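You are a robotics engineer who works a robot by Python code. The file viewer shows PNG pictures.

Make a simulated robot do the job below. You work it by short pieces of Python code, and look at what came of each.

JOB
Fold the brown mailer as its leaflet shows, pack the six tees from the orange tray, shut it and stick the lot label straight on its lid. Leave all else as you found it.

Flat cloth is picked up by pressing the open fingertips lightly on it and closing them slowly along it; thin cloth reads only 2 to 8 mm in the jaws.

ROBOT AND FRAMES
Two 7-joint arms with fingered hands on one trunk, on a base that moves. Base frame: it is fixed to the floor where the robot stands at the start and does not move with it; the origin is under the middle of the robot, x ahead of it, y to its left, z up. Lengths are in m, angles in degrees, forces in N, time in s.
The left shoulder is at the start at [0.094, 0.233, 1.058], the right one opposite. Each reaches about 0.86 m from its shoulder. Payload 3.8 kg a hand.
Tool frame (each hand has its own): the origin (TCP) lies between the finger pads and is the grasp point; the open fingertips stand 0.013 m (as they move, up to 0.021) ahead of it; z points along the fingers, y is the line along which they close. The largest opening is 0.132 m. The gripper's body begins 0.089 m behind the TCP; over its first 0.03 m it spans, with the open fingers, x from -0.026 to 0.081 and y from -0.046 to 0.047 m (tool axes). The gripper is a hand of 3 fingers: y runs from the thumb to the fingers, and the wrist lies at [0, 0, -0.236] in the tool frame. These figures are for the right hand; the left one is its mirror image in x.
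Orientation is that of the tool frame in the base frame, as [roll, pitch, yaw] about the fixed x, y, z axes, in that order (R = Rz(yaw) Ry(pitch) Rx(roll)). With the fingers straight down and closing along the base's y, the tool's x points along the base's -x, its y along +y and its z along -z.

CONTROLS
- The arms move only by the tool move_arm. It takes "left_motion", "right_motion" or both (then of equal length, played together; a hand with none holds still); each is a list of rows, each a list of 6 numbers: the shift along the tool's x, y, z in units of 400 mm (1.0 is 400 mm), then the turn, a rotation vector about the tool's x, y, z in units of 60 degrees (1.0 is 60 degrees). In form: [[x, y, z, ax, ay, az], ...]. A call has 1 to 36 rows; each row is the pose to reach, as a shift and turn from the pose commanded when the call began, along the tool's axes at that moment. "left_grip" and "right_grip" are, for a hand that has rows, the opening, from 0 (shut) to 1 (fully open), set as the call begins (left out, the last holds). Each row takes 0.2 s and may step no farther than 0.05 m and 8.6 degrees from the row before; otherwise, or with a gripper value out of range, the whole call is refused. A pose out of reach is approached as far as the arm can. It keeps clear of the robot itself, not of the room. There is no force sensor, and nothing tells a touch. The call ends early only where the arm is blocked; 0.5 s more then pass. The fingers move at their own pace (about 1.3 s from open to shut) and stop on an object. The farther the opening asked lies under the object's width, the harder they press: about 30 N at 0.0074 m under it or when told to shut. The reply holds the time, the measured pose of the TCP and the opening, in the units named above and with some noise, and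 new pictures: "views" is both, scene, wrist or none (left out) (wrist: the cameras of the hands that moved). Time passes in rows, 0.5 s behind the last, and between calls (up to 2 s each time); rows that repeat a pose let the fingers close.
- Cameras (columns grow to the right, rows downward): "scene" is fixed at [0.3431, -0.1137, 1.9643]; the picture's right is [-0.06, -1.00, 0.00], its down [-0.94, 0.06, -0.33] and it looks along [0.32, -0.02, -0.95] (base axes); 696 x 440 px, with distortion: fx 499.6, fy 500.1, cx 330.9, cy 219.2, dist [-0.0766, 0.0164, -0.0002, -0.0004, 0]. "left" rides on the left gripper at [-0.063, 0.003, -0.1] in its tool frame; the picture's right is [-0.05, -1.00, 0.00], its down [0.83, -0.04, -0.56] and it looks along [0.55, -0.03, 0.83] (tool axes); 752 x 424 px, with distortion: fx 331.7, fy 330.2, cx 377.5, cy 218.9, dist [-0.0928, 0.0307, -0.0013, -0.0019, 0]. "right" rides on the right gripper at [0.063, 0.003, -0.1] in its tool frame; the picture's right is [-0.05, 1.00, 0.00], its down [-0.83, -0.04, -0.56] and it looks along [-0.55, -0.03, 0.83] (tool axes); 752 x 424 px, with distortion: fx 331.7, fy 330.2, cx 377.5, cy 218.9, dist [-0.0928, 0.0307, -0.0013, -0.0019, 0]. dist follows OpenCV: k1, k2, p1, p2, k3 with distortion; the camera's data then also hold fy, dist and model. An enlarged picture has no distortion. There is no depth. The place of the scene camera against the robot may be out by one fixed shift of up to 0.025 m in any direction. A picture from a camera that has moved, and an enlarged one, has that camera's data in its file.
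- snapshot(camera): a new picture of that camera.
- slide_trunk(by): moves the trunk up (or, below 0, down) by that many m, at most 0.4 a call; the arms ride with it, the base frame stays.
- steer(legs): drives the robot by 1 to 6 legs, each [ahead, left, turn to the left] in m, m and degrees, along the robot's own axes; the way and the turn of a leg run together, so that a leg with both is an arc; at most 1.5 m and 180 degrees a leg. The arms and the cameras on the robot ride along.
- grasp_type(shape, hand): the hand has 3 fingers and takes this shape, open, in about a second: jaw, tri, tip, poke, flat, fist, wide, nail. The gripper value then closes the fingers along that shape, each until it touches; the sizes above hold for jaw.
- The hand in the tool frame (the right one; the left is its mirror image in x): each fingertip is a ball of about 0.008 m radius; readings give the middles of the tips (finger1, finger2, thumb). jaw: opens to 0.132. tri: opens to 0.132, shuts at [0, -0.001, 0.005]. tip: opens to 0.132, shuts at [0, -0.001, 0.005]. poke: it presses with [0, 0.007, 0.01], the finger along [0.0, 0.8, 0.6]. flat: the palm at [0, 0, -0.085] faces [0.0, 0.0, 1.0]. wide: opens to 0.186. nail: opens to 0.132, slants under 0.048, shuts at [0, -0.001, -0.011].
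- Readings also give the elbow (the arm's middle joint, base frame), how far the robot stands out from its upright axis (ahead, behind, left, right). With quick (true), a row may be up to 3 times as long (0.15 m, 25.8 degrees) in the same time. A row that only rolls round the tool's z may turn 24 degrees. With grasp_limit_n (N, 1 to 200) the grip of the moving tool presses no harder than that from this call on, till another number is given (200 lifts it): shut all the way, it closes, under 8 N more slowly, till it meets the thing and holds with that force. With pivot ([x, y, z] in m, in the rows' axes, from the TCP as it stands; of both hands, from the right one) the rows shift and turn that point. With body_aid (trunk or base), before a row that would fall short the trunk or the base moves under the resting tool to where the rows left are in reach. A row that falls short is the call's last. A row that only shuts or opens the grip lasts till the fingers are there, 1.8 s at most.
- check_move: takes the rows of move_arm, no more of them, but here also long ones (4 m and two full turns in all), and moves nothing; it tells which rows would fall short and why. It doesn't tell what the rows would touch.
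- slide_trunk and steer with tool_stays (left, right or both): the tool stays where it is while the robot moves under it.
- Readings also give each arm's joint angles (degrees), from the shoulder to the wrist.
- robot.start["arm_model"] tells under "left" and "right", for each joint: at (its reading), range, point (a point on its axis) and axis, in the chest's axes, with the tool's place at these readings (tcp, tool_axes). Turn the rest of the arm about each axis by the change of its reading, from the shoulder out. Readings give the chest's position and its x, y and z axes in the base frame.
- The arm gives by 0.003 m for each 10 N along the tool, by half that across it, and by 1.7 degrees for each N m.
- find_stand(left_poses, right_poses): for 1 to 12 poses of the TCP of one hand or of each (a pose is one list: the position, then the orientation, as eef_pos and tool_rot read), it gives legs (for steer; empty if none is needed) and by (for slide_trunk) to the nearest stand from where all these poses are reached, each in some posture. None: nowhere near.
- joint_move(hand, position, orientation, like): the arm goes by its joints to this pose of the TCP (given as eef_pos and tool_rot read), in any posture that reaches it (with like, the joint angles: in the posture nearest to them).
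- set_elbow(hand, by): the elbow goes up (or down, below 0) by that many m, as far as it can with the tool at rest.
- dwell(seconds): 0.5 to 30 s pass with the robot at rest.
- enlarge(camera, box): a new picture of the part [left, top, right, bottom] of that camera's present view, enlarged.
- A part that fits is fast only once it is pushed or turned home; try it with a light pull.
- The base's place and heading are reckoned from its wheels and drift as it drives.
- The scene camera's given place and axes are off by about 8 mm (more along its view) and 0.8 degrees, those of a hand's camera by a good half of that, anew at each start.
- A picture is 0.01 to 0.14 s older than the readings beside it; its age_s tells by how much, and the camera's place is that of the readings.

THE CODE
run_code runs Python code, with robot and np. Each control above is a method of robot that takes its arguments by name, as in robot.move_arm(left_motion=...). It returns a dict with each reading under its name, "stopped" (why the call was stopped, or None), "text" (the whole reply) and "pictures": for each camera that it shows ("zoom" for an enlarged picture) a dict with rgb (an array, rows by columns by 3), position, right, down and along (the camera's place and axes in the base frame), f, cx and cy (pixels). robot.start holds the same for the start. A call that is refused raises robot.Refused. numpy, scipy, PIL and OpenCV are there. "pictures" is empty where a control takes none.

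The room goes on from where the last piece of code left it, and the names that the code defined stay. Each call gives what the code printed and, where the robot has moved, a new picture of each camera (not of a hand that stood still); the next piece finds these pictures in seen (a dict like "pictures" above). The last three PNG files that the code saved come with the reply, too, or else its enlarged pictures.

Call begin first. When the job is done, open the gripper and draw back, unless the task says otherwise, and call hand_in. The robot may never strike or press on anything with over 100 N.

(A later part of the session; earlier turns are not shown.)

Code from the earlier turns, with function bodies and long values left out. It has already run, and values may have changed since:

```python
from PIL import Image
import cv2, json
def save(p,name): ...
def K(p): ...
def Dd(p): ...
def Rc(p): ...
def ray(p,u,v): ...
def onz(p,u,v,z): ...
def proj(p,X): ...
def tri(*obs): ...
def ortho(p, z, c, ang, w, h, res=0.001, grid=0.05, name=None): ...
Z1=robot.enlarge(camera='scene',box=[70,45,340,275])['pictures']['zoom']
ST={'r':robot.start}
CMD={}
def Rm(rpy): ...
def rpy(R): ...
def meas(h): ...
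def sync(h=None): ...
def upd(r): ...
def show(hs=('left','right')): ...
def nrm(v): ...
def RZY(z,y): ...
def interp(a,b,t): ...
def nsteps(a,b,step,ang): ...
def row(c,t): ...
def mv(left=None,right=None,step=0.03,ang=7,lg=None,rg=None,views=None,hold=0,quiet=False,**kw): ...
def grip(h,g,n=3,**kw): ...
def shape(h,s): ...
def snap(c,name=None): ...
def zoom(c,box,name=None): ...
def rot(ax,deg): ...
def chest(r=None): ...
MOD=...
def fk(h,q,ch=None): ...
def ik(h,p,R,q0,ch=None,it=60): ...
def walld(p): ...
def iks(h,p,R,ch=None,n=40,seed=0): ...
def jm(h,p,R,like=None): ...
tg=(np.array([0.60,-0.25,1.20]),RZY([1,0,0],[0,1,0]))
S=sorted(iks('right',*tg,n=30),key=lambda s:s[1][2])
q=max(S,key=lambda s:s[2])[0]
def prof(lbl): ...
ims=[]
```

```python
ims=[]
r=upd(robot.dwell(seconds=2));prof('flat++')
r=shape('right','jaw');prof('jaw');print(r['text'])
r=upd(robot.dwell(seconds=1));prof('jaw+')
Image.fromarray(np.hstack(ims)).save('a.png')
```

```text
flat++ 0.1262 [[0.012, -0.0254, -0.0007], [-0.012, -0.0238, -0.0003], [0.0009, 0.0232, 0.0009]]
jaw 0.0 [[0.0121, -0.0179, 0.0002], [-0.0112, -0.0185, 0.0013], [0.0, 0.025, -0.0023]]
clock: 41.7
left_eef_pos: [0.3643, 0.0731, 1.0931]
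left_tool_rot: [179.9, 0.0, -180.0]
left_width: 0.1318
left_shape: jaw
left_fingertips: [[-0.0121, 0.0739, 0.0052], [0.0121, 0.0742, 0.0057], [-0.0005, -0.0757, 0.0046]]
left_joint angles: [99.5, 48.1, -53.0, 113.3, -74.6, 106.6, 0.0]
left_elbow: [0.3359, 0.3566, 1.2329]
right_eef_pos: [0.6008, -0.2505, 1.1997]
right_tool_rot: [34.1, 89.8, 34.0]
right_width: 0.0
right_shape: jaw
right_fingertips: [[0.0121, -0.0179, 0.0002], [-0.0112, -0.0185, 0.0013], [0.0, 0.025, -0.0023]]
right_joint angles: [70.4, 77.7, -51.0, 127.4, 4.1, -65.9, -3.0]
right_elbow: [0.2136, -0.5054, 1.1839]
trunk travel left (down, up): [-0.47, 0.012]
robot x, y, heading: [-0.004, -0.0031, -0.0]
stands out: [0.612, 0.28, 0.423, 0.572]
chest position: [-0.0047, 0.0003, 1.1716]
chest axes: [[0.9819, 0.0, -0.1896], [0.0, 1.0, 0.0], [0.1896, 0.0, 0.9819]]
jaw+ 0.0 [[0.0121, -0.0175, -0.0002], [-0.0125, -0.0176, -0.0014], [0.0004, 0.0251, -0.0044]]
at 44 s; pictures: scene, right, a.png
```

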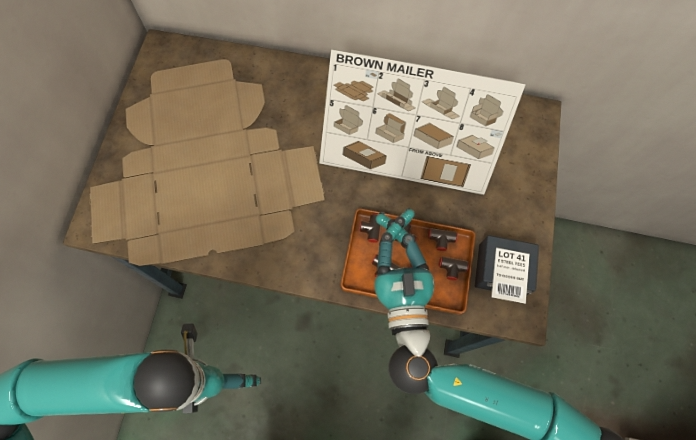

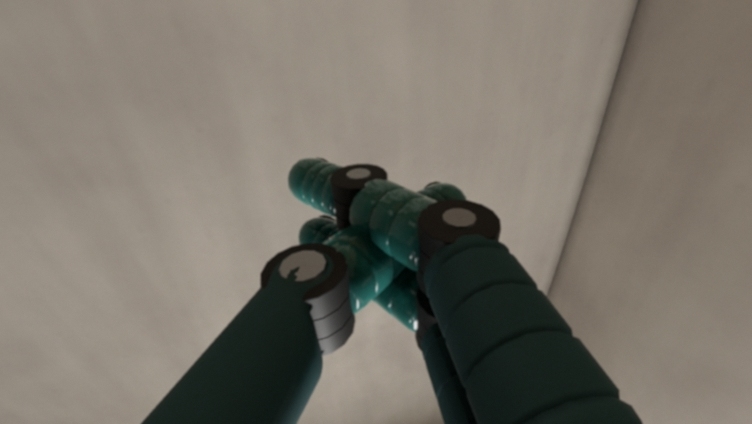

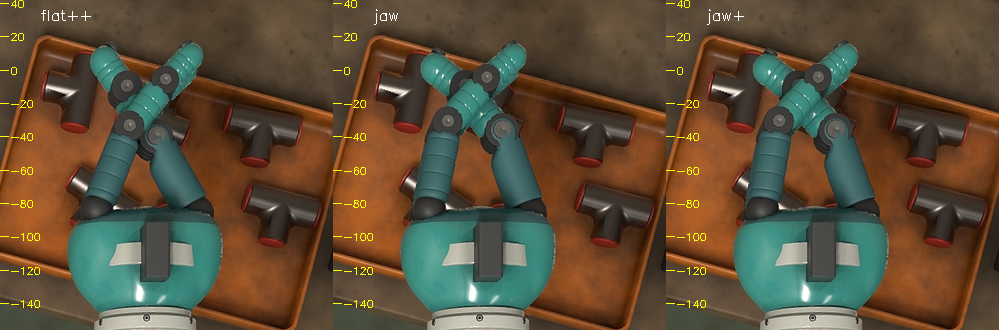

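```python
for i in range(3):
    r=grip('right',1.0,n=6);print(r['right_width'],r['right_fingertips'],r['stopped'])
print(r['text'])
```

```text
0.0 [[0.0121, -0.0177, -0.0006], [-0.0125, -0.0176, -0.0014], [0.0, 0.0248, -0.0028]] None
0.0 [[0.0121, -0.0177, -0.0006], [-0.0125, -0.0176, -0.0014], [0.0, 0.0248, -0.0028]] None
0.0 [[0.0121, -0.0177, -0.0006], [-0.0125, -0.0176, -0.0014], [0.0, 0.0248, -0.0028]] None
clock: 51.4
left_eef_pos: [0.3643, 0.0731, 1.0931]
left_tool_rot: [179.9, 0.0, -180.0]
left_width: 0.1318
left_shape: jaw
left_fingertips: [[-0.0121, 0.0739, 0.0052], [0.0121, 0.0742, 0.0057], [-0.0005, -0.0757, 0.0046]]
left_joint angles: [99.5, 48.1, -53.0, 113.3, -74.6, 106.6, 0.0]
left_elbow: [0.3359, 0.3566, 1.2329]
right_eef_pos: [0.6008, -0.2505, 1.1997]
right_tool_rot: [34.3, 89.8, 34.3]
right_width: 0.0
right_shape: jaw
right_fingertips: [[0.0121, -0.0177, -0.0006], [-0.0125, -0.0176, -0.0014], [0.0, 0.0248, -0.0028]]
right_joint angles: [70.4, 77.7, -51.0, 127.4, 4.1, -65.9, -3.0]
right_elbow: [0.2136, -0.5054, 1.1839]
right joints allow a turn about the tool's z of: [290.0, -220.0]
trunk travel left (down, up): [-0.47, 0.012]
robot x, y, heading: [-0.004, -0.0031, -0.0]
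stands out: [0.611, 0.28, 0.423, 0.572]
chest position: [-0.0047, 0.0003, 1.1716]
chest axes: [[0.9819, 0.0, -0.1896], [0.0, 1.0, 0.0], [0.1896, 0.0, 0.9819]]
at 52 s; pictures: scene
```

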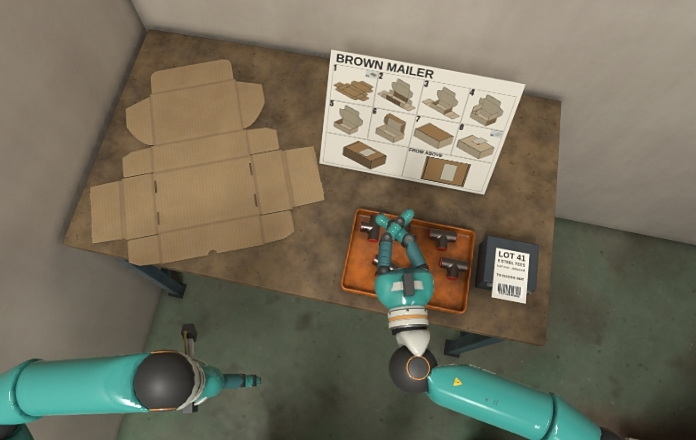

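```python
ims=[]
r=shape('right','poke');prof('poke')
r=upd(robot.dwell(seconds=1));prof('poke+')
zoom('right',[230,110,560,350],'b.png')
Image.fromarray(np.hstack(ims)).save('a.png')
```

```text
poke 0.0 [[0.0125, 0.0165, -0.0179], [-0.0117, 0.0155, -0.0198], [0.0004, 0.0267, -0.0138]]
poke+ 0.0 [[0.012, 0.0161, -0.0192], [-0.0121, 0.0142, -0.02], [-0.0001, 0.027, -0.0153]]
at 56 s; pictures: scene, b.png, a.png
```

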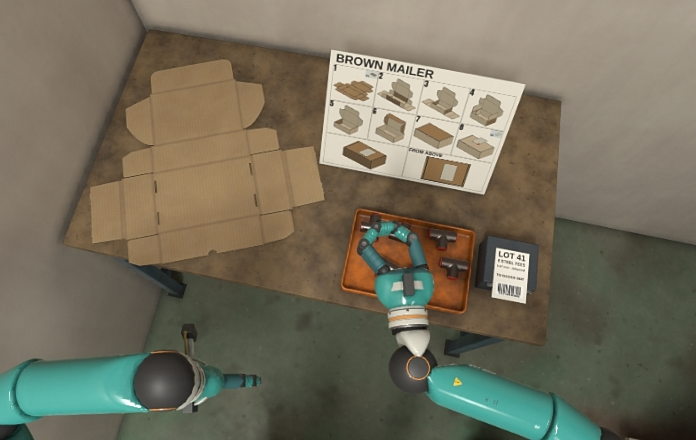

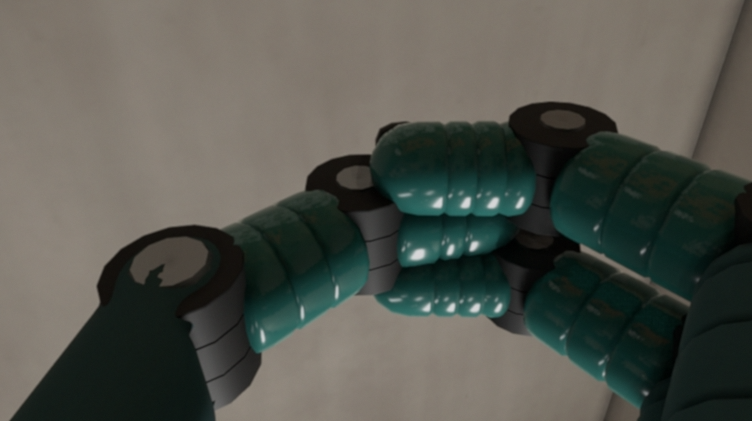

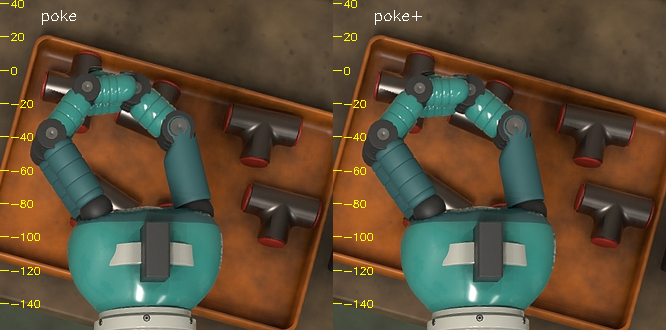

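```python
r=shape('right','nail');print(r['right_width'],r['right_fingertips'])
r=grip('right',0.36,n=6);print(r['right_width'],r['right_fingertips'])
r=grip('right',1,n=6);print(r['right_width'],r['right_fingertips'])
```

```text
0.1296 [[0.0117, 0.0676, 0.0067], [-0.0115, 0.0679, 0.0076], [0.0002, -0.0669, 0.0067]]
0.049 [[0.0118, 0.031, -0.011], [-0.0124, 0.0328, -0.0098], [-0.0008, -0.0331, -0.0128]]
0.1308 [[0.0123, 0.0738, 0.0045], [-0.0123, 0.0742, 0.0065], [-0.0001, -0.0754, 0.004]]
at 62 s; pictures: scene, right
```

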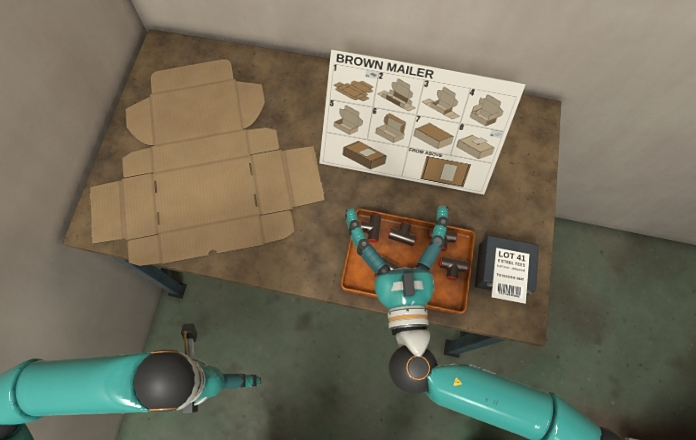

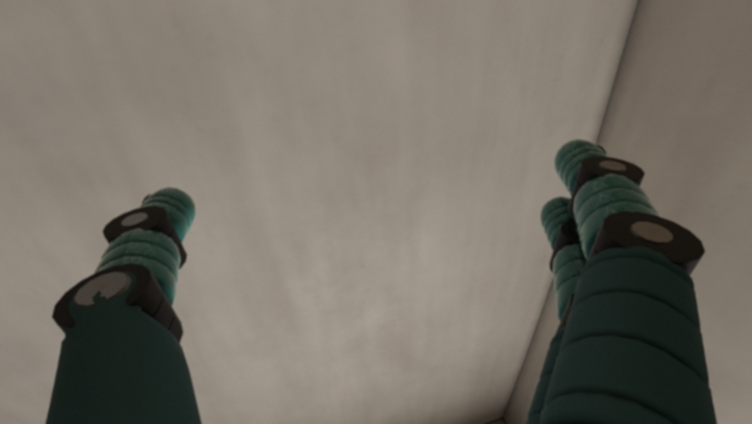

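```python
shape('right','jaw');print(ST['r']['right_fingertips'])
def dz(tilt,az):  # tool z: tilt from straight down, toward azimuth az
    t,a=np.radians(tilt),np.radians(az);return np.array([np.sin(t)*np.cos(a),np.sin(t)*np.sin(a),-np.cos(t)])
def hz(az): a=np.radians(az);return np.array([np.cos(a),np.sin(a),0.])
def lst(h,p,R,ch=None,n=30):
    S=sorted(iks(h,p,R,ch,n=n),key=lambda s:s[1][2])
    for q,e,mg in S: print(np.round(q),e,'mg',round(mg),'wall %.2f'%walld(e))
    return S
TL=(np.array([0.42,0.12,1.02]),RZY(dz(35,0),[0,1,0]));TR=(np.array([0.42,-0.2,1.02]),RZY(dz(35,0),[0,-1,0]))
SL=lst('left',*TL);print();SR=lst('right',*TR)
```

```text
[[0.0123, 0.0738, 0.0045], [-0.0123, 0.0742, 0.0065], [-0.0001, -0.0754, 0.004]]
[  73.   48.  -45.  138. -126.  113.   -3.] [0.3097 0.3991 1.1094] mg 2 wall 0.23
[  73.   48.  -45.  138. -125.  113.   -3.] [0.3097 0.3992 1.1097] mg 2 wall 0.23
[  74.   48.  -45.  138. -125.  113.   -3.] [0.3098 0.3996 1.1107] mg 2 wall 0.23
[  74.   49.  -46.  138. -125.  112.   -2.] [0.3099 0.401  1.1148] mg 3 wall 0.23
[  75.   50.  -47.  138. -124.  111.   -1.] [0.3101 0.4036 1.1225] mg 4 wall 0.23
[  96.   61.  -71.  139.   63.  -92. -170.] [0.3033 0.4177 1.2312] mg 2 wall 0.21
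[  96.   61.  -71.  139.   63.  -92. -170.] [0.3033 0.4177 1.2313] mg 2 wall 0.21
[ 123.   62. -101.  139. -114.   72.   19.] [0.2814 0.393  1.3356] mg 5 wall 0.24
[ 157.   43. -141.  138. -117.   39.   39.] [0.2197 0.2733 1.462 ] mg 6 wall 0.38
[ 161.   39. -145.  138. -120.   33.   44.] [0.2074 0.2465 1.4733] mg 2 wall 0.40

[ -64.  137.   82.  136. -114.   68.    0.] [ 0.1919 -0.4711  1.2997] mg 2 wall 1.10
[ -64.  137.   82.  136. -114.   68.    0.] [ 0.1918 -0.4712  1.2997] mg 2 wall 1.10
[ -47.  139.   64.  136. -112.   60.    4.] [ 0.185  -0.4536  1.3373] mg 8 wall 1.09
[ -30.  145.   46.  137. -110.   49.    9.] [ 0.1743 -0.4212  1.3824] mg 2 wall 1.06
at 63 s; pictures: scene
```

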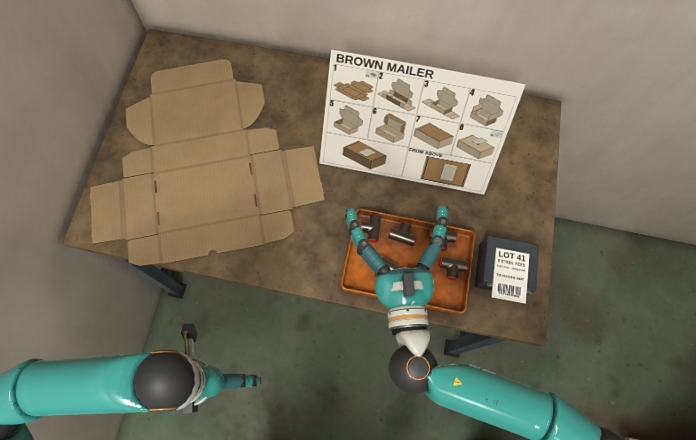

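```python
def sweep(h,p,R,ch=None,n=24,verbose=True):
    # all posture families: seeds with natural shoulder and both wrist branches
    s=1 if h=='left' else -1; out=[]
    for q1,q2,q3 in [(20,5,20),(30,20,0),(40,35,-20),(55,50,-40),(75,60,-60),(100,60,-80),(130,55,-110)]:
        for q5,q6 in [(-120,80),(-60,80),(0,80),(60,80),(120,80),(-120,-80),(-60,-80),(0,-80),(60,-80),(120,-80)]:
            q=np.array([q1,q2,q3,100,q5,q6,0.]);pp,RR,P,A=fk(h,q,ch)
            if RR[:,2]@R[:,2]<0.55: continue
            best=max(range(-160,161,40),key=lambda a:np.trace(fk(h,np.r_[q[:6],a],ch)[1].T@R));q[6]=best
            q,ok=ik(h,np.array(p,float),R,q,ch,it=30)
            if ok:
                m=MOD[h];mg=min((q-m['rg'][:,0]).min(),(m['rg'][:,1]-q).min());e=fk(h,q,ch)[2][3]
                if not any(abs(q-o[0]).max()<12 for o in out): out.append((q,e,mg))
    out.sort(key=lambda s:s[1][2])
    if verbose:
        for q,e,mg in out: print(np.round(q),e,'mg',round(mg),'wall %.2f'%walld(e))
    return out
TL=(np.array([0.48,0.12,0.95]),RZY(dz(45,-10),[0,1,0]));TR=(np.array([0.48,-0.15,0.95]),RZY(dz(45,10),[0,-1,0]))
SL=sweep('left',*TL);print();SR=sweep('right',*TR)
```

```text
[  32.    3.  -12.  132.   -1. -106.  109.] [0.1632 0.2372 0.8754] mg 9 wall 0.43
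[  30.  -14.   -3.  132.  -13. -104.   89.] [0.1347 0.1473 0.8788] mg 9 wall 0.52
[  35.   16.  -18.  132.    8. -105.  123.] [0.1866 0.2994 0.8932] mg 10 wall 0.36
[  41.   31.  -28.  132. -162.  101.  -39.] [0.2175 0.3686 0.9392] mg 2 wall 0.28
[ 45.  37. -33. 133.  22. -99. 148.] [0.2301 0.3918 0.9651] mg 11 wall 0.26
[ 53.  47. -43. 133.  28. -93. 160.] [0.2512 0.424  1.0194] mg 11 wall 0.22
[  56.   50.  -47.  133. -151.   91.  -16.] [0.2574 0.4317 1.0387] mg 11 wall 0.21
[  68.   57.  -61.  134. -147.   84.   -4.] [0.275  0.4449 1.1028] mg 10 wall 0.20
[  89.   62.  -86.  134. -146.   74.   11.] [0.2932 0.437  1.1945] mg 10 wall 0.20
[ 110.   60. -111.  134. -147.   64.   27.] [0.3025 0.4018 1.2763] mg 10 wall 0.23

[  31.    7.   -8.  133.    4. -106.  108.] [ 0.1607 -0.2616  0.8748] mg 9 wall 0.91
[  30.  -11.    2.  133.   -8. -105.   88.] [ 0.1399 -0.1657  0.8753] mg 10 wall 0.82
[  33.   20.  -14.  134.   12. -104.  122.] [ 0.1772 -0.3225  0.8939] mg 10 wall 0.96
[  36.   30.  -20.  134. -161.  101.  -47.] [ 0.1927 -0.3698  0.9221] mg 3 wall 1.00
[ 41.  41. -28. 134.  25. -96. 146.] [ 0.2116 -0.417   0.9685] mg 10 wall 1.04
[ 49.  52. -39. 134.  30. -89. 158.] [ 0.2302 -0.4511  1.0267] mg 10 wall 1.07
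[  52.   55.  -43.  135. -149.   87.  -18.] [ 0.2353 -0.4581  1.045 ] mg 9 wall 1.08
[ 59.  61. -52. 135.  33. -83. 169.] [ 0.2455 -0.4681  1.0847] mg 3 wall 1.08
[  65.   63.  -59.  135. -146.   80.   -7.] [ 0.2517 -0.4713  1.1113] mg 9 wall 1.09
[  87.   69.  -85.  136. -146.   70.    9.] [ 0.2695 -0.4631  1.1989] mg 8 wall 1.07
[ 110.   66. -112.  135. -149.   61.   24.] [ 0.2818 -0.4302  1.2763] mg 9 wall 1.04
at 63 s; pictures: none, as the robot has not moved
```

```python
TL=(np.array([0.50,0.15,0.95]),RZY(dz(50,-10),[0,1,0]));TR=(np.array([0.50,-0.18,0.95]),RZY(dz(50,10),[0,-1,0]))
jm('left',*TL,like=[35,16,-18,128,8,-100,123]);jm('right',*TR,like=[36,28,-18,128,16,-98,130]);print(ST['r']['stands out'])
```

```text
left pos [0.5    0.1498 0.951 ] rpy [-172.4   49.6  179.8] w 0.1318 err mm [ 0.  -0.2  1. ] deg 0.2 elb [0.1933, 0.4107, 0.9566] q [37.7, 39.2, -27.7, 131.5, 18.9, -89.4, 141.5]
t 68.4 base [-0.004, -0.0031, -0.0] chest [-0.0069, -0.0, 1.1741] stopped None
right pos [ 0.4994 -0.1803  0.9496] rpy [-172.   -49.5   -0.4] w 0.1308 err mm [-0.6 -0.3 -0.4] deg 0.3 elb [0.1807, -0.4444, 0.9743] q [35.7, 45.8, -25.8, 132.1, 23.4, -84.9, 142.9]
t 71.9 base [-0.004, -0.0031, -0.0] chest [-0.0072, -0.0, 1.1744] stopped None
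[0.53, 0.28, 0.488, 0.52]
at 72 s; pictures: scene, right, left
```

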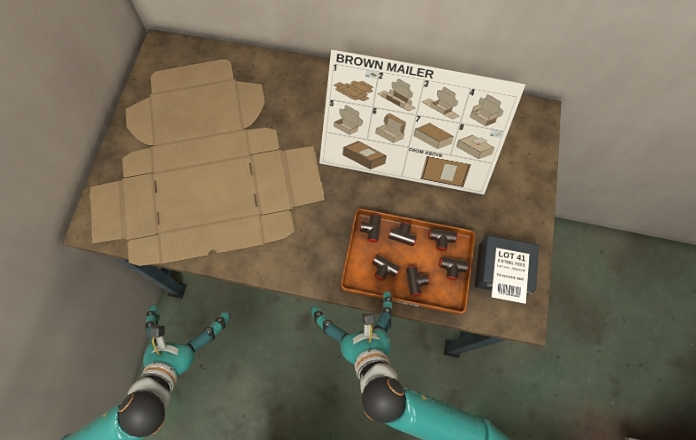

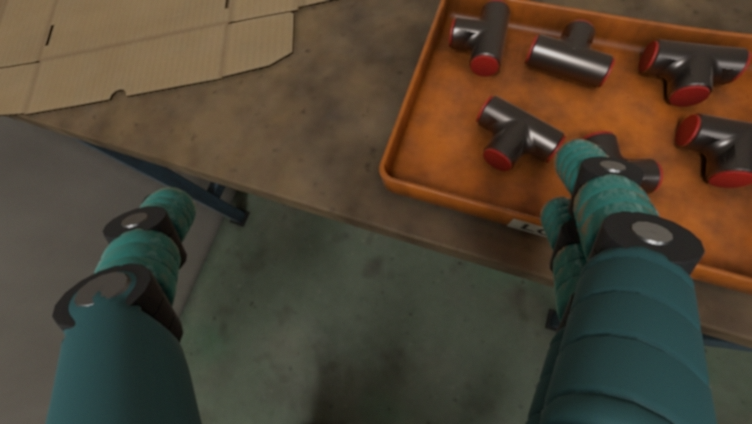

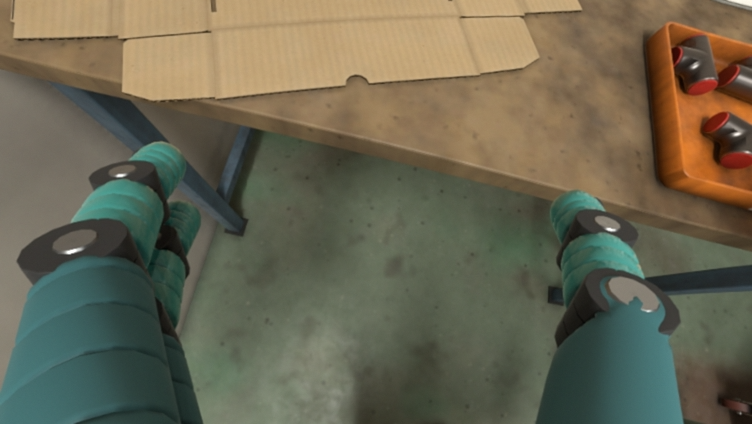

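```python
r=upd(robot.set_elbow(hand='left',by=-0.07));show();print(r['stands out'])
zoom('left',[100,20,300,125],'a.png');zoom('left',[420,0,620,110],'b.png')
Lp=snap('left');Rp=snap('right')
print(tri((Lp,357,76),(Rp,119,91)));print(tri((Lp,524,15),(Rp,296,11)));print(tri((Lp,538,58),(Rp,292,54)))
```

```text
left pos [0.5003 0.1502 0.951 ] rpy [-172.4   49.6  179.7] w 0.1318 err mm [0.3 0.2 1. ] deg 0.3 elb [0.1659, 0.3244, 0.8902] q [30.4, 19.2, -14.2, 131.0, 9.7, -95.1, 119.2]
right pos [ 0.4999 -0.1799  0.9498] rpy [-172.4  -49.5    0. ] w 0.1308 err mm [-0.1  0.1 -0.2] deg 0.1 elb [0.1811, -0.4421, 0.9752] q [35.9, 45.9, -25.8, 132.2, 23.4, -85.0, 142.8]
t 73.2 base [-0.004, -0.0031, -0.0] chest [-0.0067, 0.0001, 1.174] stopped None
[0.53, 0.28, 0.392, 0.52]
(array([0.6741, 0.1383, 0.8054]), [0.001, 0.001])
(array([ 0.7664, -0.0539,  0.8055]), [0.0011, 0.0011])
(array([ 0.7089, -0.058 ,  0.8038]), [0.0007, 0.0007])
at 73 s; pictures: scene, a.png, b.png
```

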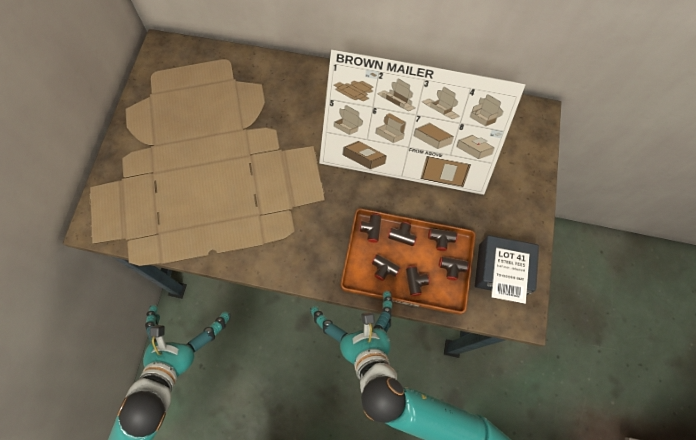

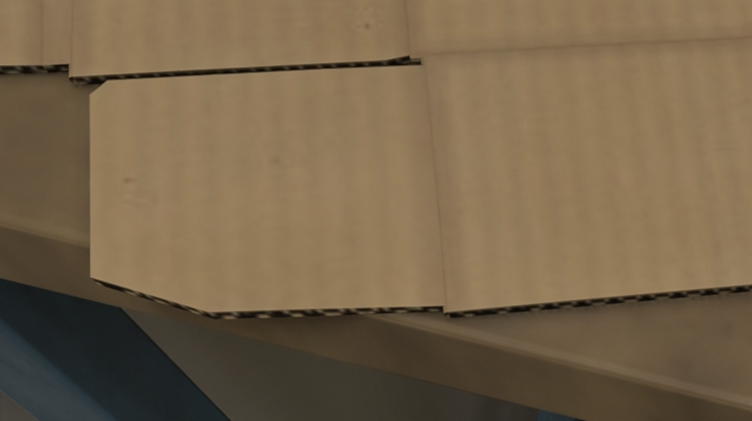

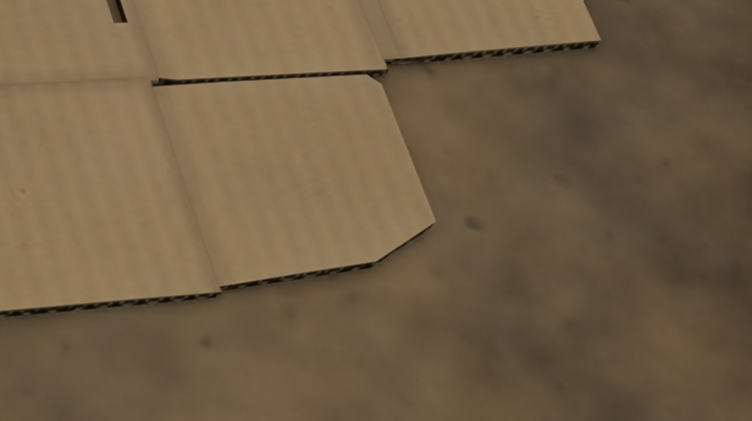

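```python
def steer(legs,**kw):
    r=upd(robot.steer(legs=legs,**kw));sync();show();return r
steer([[0.30,0.01,0],[0,0,8]]);print(ST['r']['stands out'])
```

```text
left pos [0.7752 0.2298 0.9493] rpy [-172.5   49.6 -172.2] w 0.1318 err mm [0. 0. 0.] deg 0.0 elb [0.421, 0.3543, 0.8928] q [30.5, 19.3, -14.2, 131.0, 9.7, -95.0, 119.4]
right pos [ 0.8212 -0.0962  0.9502] rpy [-172.3  -49.6    8. ] w 0.1308 err mm [0. 0. 0.] deg 0.0 elb [0.5472, -0.4045, 0.9758] q [35.9, 45.9, -25.8, 132.2, 23.4, -85.0, 142.8]
t 76.0 base [0.2995, 0.0085, 8.0] chest [0.295, 0.0099, 1.1737] stopped None
[0.531, 0.28, 0.392, 0.52]
at 76 s; pictures: scene, right, left
```

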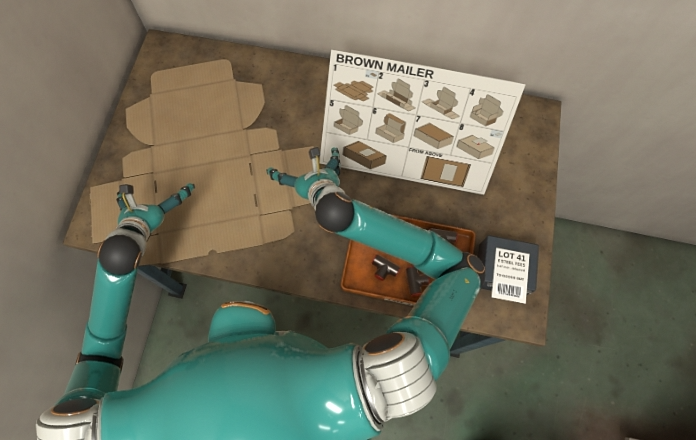

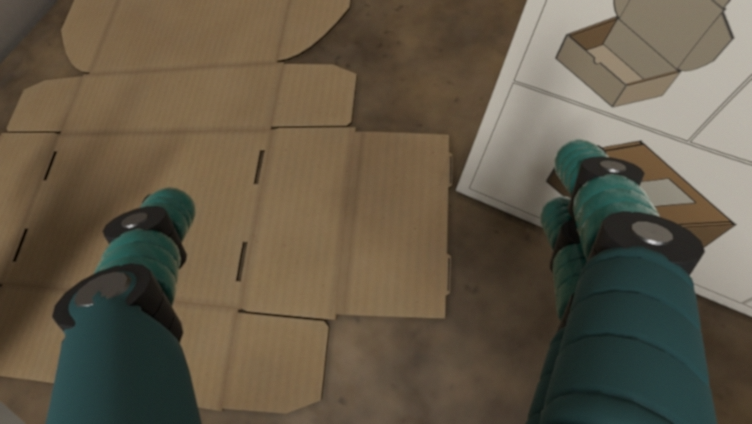

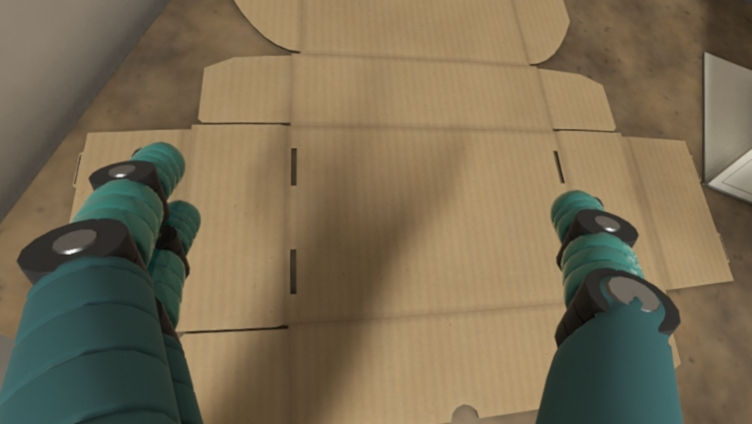

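```python
VIEWS=[]
def addview(h):
    p=snap(h);VIEWS.append((h,p,meas(h)));return p
addview('left');addview('right')
def chk(h,tg):
    t=robot.check_move(**{h+'_motion':[row(CMD[h],tg)]})['text'];return t
def sim(h,wps,q=None,ch=None):
    # follow way-points with my own IK from the present posture
    q=np.array(ST['r'][h+'_joint angles'] if q is None else q,float);cur=CMD[h];m=MOD[h]
    for w in wps:
        w=(cur[0] if w[0] is None else np.array(w[0],float),cur[1] if w[1] is None else w[1])
        k=nsteps(cur,w,0.03,8);ok=True
        for j in range(k):
            t=interp(cur,w,(j+1)/k);q,o=ik(h,t[0],t[1],q,ch);ok&=o
        cur=w;e=fk(h,q,ch)[2][3];print(h,ok,np.round(q),'elb',e,'wall %.2f'%walld(e))
    return q
PL=[(np.array([0.80,0.16,0.98]),RZY(dz(48,8),hz(98))),(np.array([0.86,0.16,0.99]),RZY(dz(55,-5),hz(85))),(np.array([0.78,0.20,0.92]),RZY(dz(62,-15),hz(75))),(np.array([0.80,0.22,0.96]),RZY(dz(35,-20),hz(50)))]
sim('left',PL)
PR=[(np.array([0.80,0.03,0.99]),RZY(dz(50,30),hz(-60))),(np.array([0.78,0.08,0.93]),RZY(dz(60,45),hz(-45))),(np.array([0.83,0.12,0.98]),RZY(dz(40,40),hz(-30))),(np.array([0.80,0.08,0.98]),RZY(dz(48,15),hz(-75)))]
sim('right',PR);
```

```text
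left True [  45.   10.  -25.  122.   -4. -108.  126.] elb [0.4948 0.2933 0.9208] wall 0.28
left True [ 45.  16. -21. 115.   7. -89. 117.] elb [0.4966 0.324  0.929 ] wall 0.25
left True [ 20.  27. -19. 129.  14. -65. 109.] elb [0.3572 0.3941 0.8866] wall 0.22
left True [ 48.  38. -20. 117.  46. -95.  96.] elb [0.4898 0.436  0.9887] wall 0.15
right True [ 53.  35. -37. 128.  26. -91. 137.] elb [ 0.615  -0.3176  0.9916] wall 0.84
right True [ 42.  36. -44. 125.  17. -63. 128.] elb [ 0.5697 -0.3405  0.9526] wall 0.88
right True [ 70.  30. -47. 106.  42. -83. 116.] elb [ 0.6666 -0.2539  1.0564] wall 0.77
right True [  63.   24.  -48.  118.   16. -104.  155.] elb [ 0.6442 -0.2351  1.0095] wall 0.75
at 76 s; pictures: none, as the robot has not moved
```

```python
for t in PL:
    mv(left=t,step=0.04,hold=1);addview('left');print('wall',walld(ST['r']['left_elbow']))
mv(left=(np.array([0.70,0.27,0.95]),RZY(dz(45,-5),hz(85))),step=0.04)
for t in PR:
    mv(right=t,step=0.04,hold=1);addview('right')
mv(right=(np.array([0.74,-0.10,0.96]),RZY(dz(48,20),hz(-70))),step=0.04)
ims=[cv2.resize(np.asarray(v[1]['rgb']).astype('uint8'),(451,254)) for v in VIEWS]
ims+= [np.zeros_like(ims[0])]*2
Image.fromarray(np.vstack([np.hstack(ims[i:i+3]) for i in (0,3,6,9)])).save('a.png')
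```

```text
left pos [0.7993 0.1608 0.9822] rpy [-180.    47.9 -171.8] w 0.1318 err mm [-0.7  0.8  2.2] deg 0.2 elb [0.4909, 0.2925, 0.9203] q [45.1, 10.1, -25.1, 122.2, -4.2, -108.4, 126.1]
t 77.2 base [0.2995, 0.0085, 8.1] chest [0.2945, 0.0103, 1.1738] stopped None
wall 0.28528802000000003
left pos [0.8608 0.1605 0.9918] rpy [180.   55.  174.9] w 0.1318 err mm [0.8 0.5 1.8] deg 0.1 elb [0.4978, 0.3214, 0.929] q [45.6, 15.2, -20.4, 115.0, 7.2, -88.4, 116.5]
t 78.3 base [0.2995, 0.0085, 8.1] chest [0.2947, 0.0098, 1.1737] stopped None
wall 0.25558948
left pos [0.78   0.1998 0.9221] rpy [-180.    62.   165.1] w 0.1318 err mm [ 0.  -0.2  2.1] deg 0.1 elb [0.3573, 0.3935, 0.8838] q [20.5, 26.3, -18.8, 128.8, 14.4, -65.2, 108.5]
t 79.5 base [0.2996, 0.0085, 8.1] chest [0.2952, 0.0098, 1.1736] stopped None
wall 0.22313382
left pos [0.8009 0.2209 0.9616] rpy [168.6  33.4 140. ] w 0.1318 err mm [0.9 0.9 1.6] deg 0.1 elb [0.491, 0.4325, 0.9884] q [48.2, 37.4, -19.7, 116.6, 45.3, -95.2, 95.8]
t 81.2 base [0.2995, 0.0085, 8.1] chest [0.2946, 0.01, 1.1738] stopped None
wall 0.15021762000000002
left pos [0.6993 0.2713 0.9504] rpy [-179.8   45.   174.9] w 0.1318 err mm [-0.7  1.3  0.4] deg 0.3 elb [0.3683, 0.4507, 0.926] q [24.1, 37.7, -10.6, 143.2, 28.3, -96.8, 122.2]
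t 82.7 base [0.2995, 0.0085, 8.1] chest [0.2948, 0.0099, 1.174] stopped None
right pos [0.7988 0.0289 0.9909] rpy [-180.   -50.    30.1] w 0.1308 err mm [-1.2 -1.1  0.9] deg 0.1 elb [0.6147, -0.3198, 0.9913] q [52.5, 35.2, -36.3, 128.8, 26.0, -91.1, 136.5]
t 84.1 base [0.2995, 0.0085, 8.1] chest [0.295, 0.0098, 1.1734] stopped None
right pos [0.7799 0.08   0.9294] rpy [180.  -59.9  45. ] w 0.1308 err mm [-0.1  0.  -0.6] deg 0.1 elb [0.5678, -0.3419, 0.9548] q [42.1, 35.7, -43.8, 124.9, 17.2, -62.9, 127.8]
t 85.2 base [0.2995, 0.0085, 8.1] chest [0.2952, 0.01, 1.1733] stopped None
right pos [0.83   0.1198 0.9804] rpy [167.4 -38.1  60.1] w 0.1308 err mm [ 0.  -0.2  0.4] deg 0.2 elb [0.6637, -0.2518, 1.0565] q [70.1, 29.7, -45.9, 105.2, 42.4, -83.4, 115.5]
t 86.6 base [0.2995, 0.0085, 8.1] chest [0.2946, 0.0098, 1.1739] stopped None
right pos [0.7994 0.0803 0.9817] rpy [-179.5  -47.7   14.6] w 0.1308 err mm [-0.6  0.3  1.7] deg 0.5 elb [0.6414, -0.2354, 1.0037] q [62.4, 23.1, -46.9, 118.4, 15.4, -104.2, 153.3]
t 88.3 base [0.2995, 0.0085, 8.1] chest [0.2951, 0.0099, 1.1735] stopped None
right pos [ 0.7502 -0.0748  0.9635] rpy [179.7 -48.   19.4] w 0.1308 err mm [10.2 25.2  3.5] deg 0.8 elb [0.5016, -0.3069, 0.895] q [28.5, 22.5, -17.4, 143.9, 11.8, -105.8, 118.6]
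t 90.1 base [0.2995, 0.0085, 8.1] chest [0.2945, 0.0101, 1.1739] stopped None
at 90 s; pictures: scene, right, left, a.png
```

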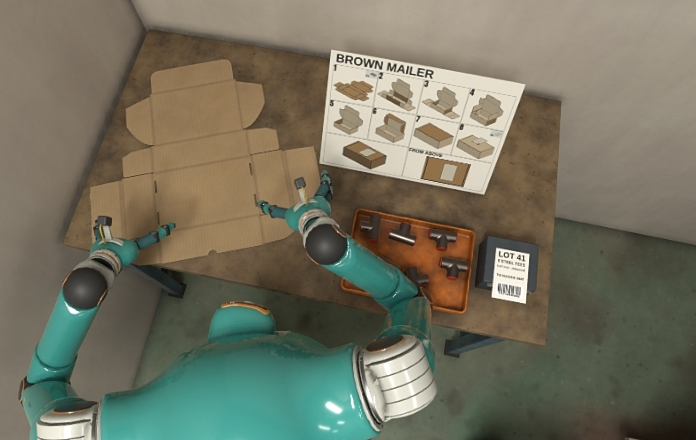

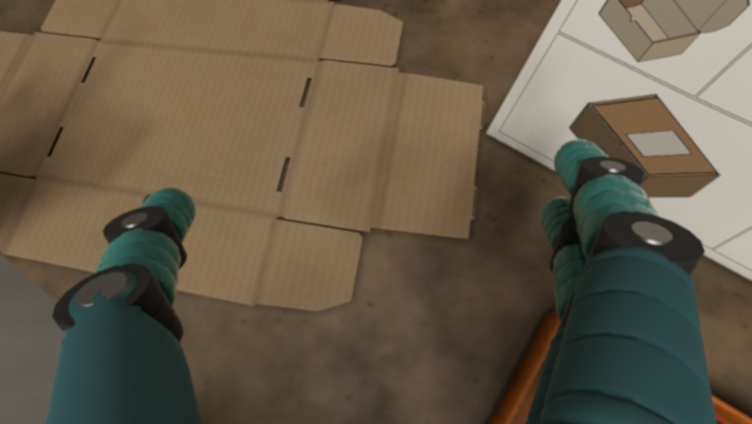

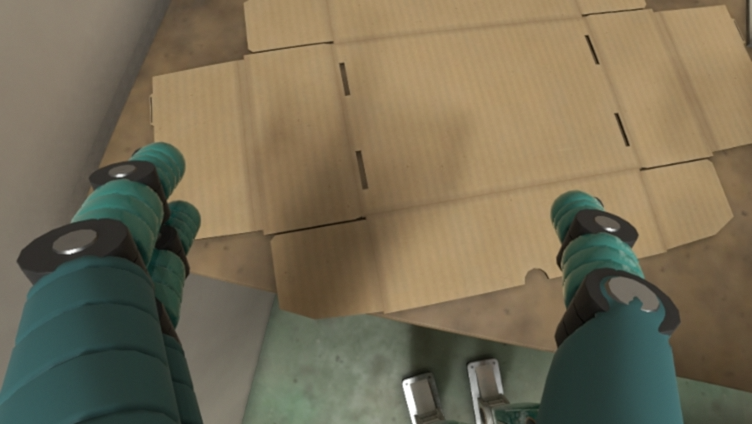

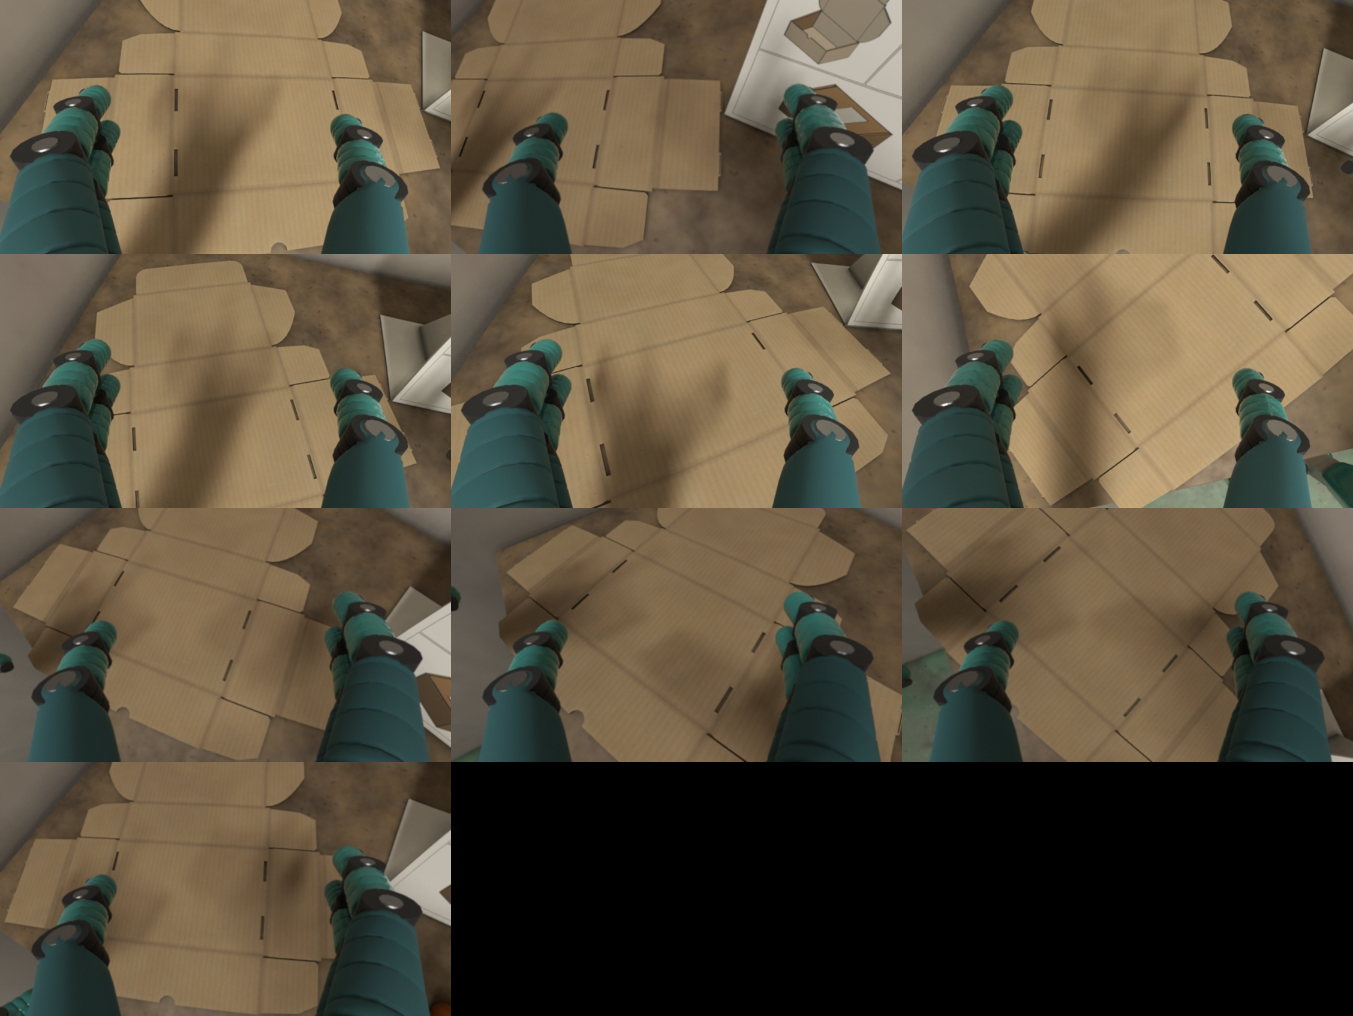

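```python
print(ST['r']['text'][-700:]);print([k for k in ST['r']])
r=upd(robot.set_elbow(hand='right',by=0.10));sync();show()
BC=np.array([0.824,0.162]);ZB=0.804
O=[ortho(v[1],ZB,BC,8,0.64,0.6,res=0.0005,grid=0) for v in VIEWS]
Image.fromarray(ortho(VIEWS[2][1],ZB,BC,8,0.64,0.6,res=0.0005,grid=0.02)).save('a.png')
Image.fromarray(ortho(Z1,0.802,(0.829,0.1735),8,0.64,0.84,res=0.0005,grid=0.02)[:1220]).save('b.png')
```

```text
308
right_shape: jaw
right_fingertips: [[0.0123, 0.0738, 0.0045], [-0.0115, 0.0737, 0.0049], [-0.0001, -0.0754, 0.004]]
right_joint angles: [28.5, 22.5, -17.4, 143.9, 11.8, -105.8, 118.6]
right_elbow: [0.5016, -0.3069, 0.895]
right hand out of reach, approached as far as the arm can: row 5 (row 5: joint 4 at its end (1 is at the shoulder); short by 0.026 m and 1.0 degrees)
right joints allow a turn about the tool's z of: [70.0, -300.0]
trunk travel left (down, up): [-0.47, 0.012]
robot x, y, heading: [0.2995, 0.0085, 8.1]
stands out: [0.472, 0.28, 0.497, 0.412]
chest position: [0.2945, 0.0101, 1.1739]
chest axes: [[0.9744, 0.1378, -0.1777], [-0.1401, 0.9901, -0.0002], [0.176, 0.025, 0.9841]]
['stopped', 'text', 'clock', 'left_eef_pos', 'left_tool_rot', 'left_width', 'left_shape', 'left_fingertips', 'left_joint angles', 'left_elbow', 'right_eef_pos', 'right_tool_rot', 'right_width', 'right_shape', 'right_fingertips', 'right_joint angles', 'right_elbow', 'right hand out of reach, approached as far as the arm can', "right joints allow a turn about the tool's z of", 'trunk travel left (down, up)', 'robot x, y, heading', 'stands out', 'chest position', 'chest axes', 'pictures']
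left pos [0.6991 0.2711 0.95  ] rpy [-179.8   45.   174.8] w 0.1318 err mm [0. 0. 0.] deg 0.0 elb [0.3688, 0.4512, 0.9252] q [24.1, 37.7, -10.7, 143.1, 28.3, -96.8, 122.2]
right pos [ 0.7504 -0.0746  0.9634] rpy [179.7 -48.   19.4] w 0.1308 err mm [0. 0. 0.] deg 0.0 elb [0.4982, -0.3062, 0.8948] q [28.6, 22.5, -17.5, 143.8, 11.7, -105.8, 118.6]
t 90.6 base [0.2995, 0.0085, 8.1] chest [0.2946, 0.01, 1.1739] stopped None
at 91 s; pictures: scene, a.png, b.png
```

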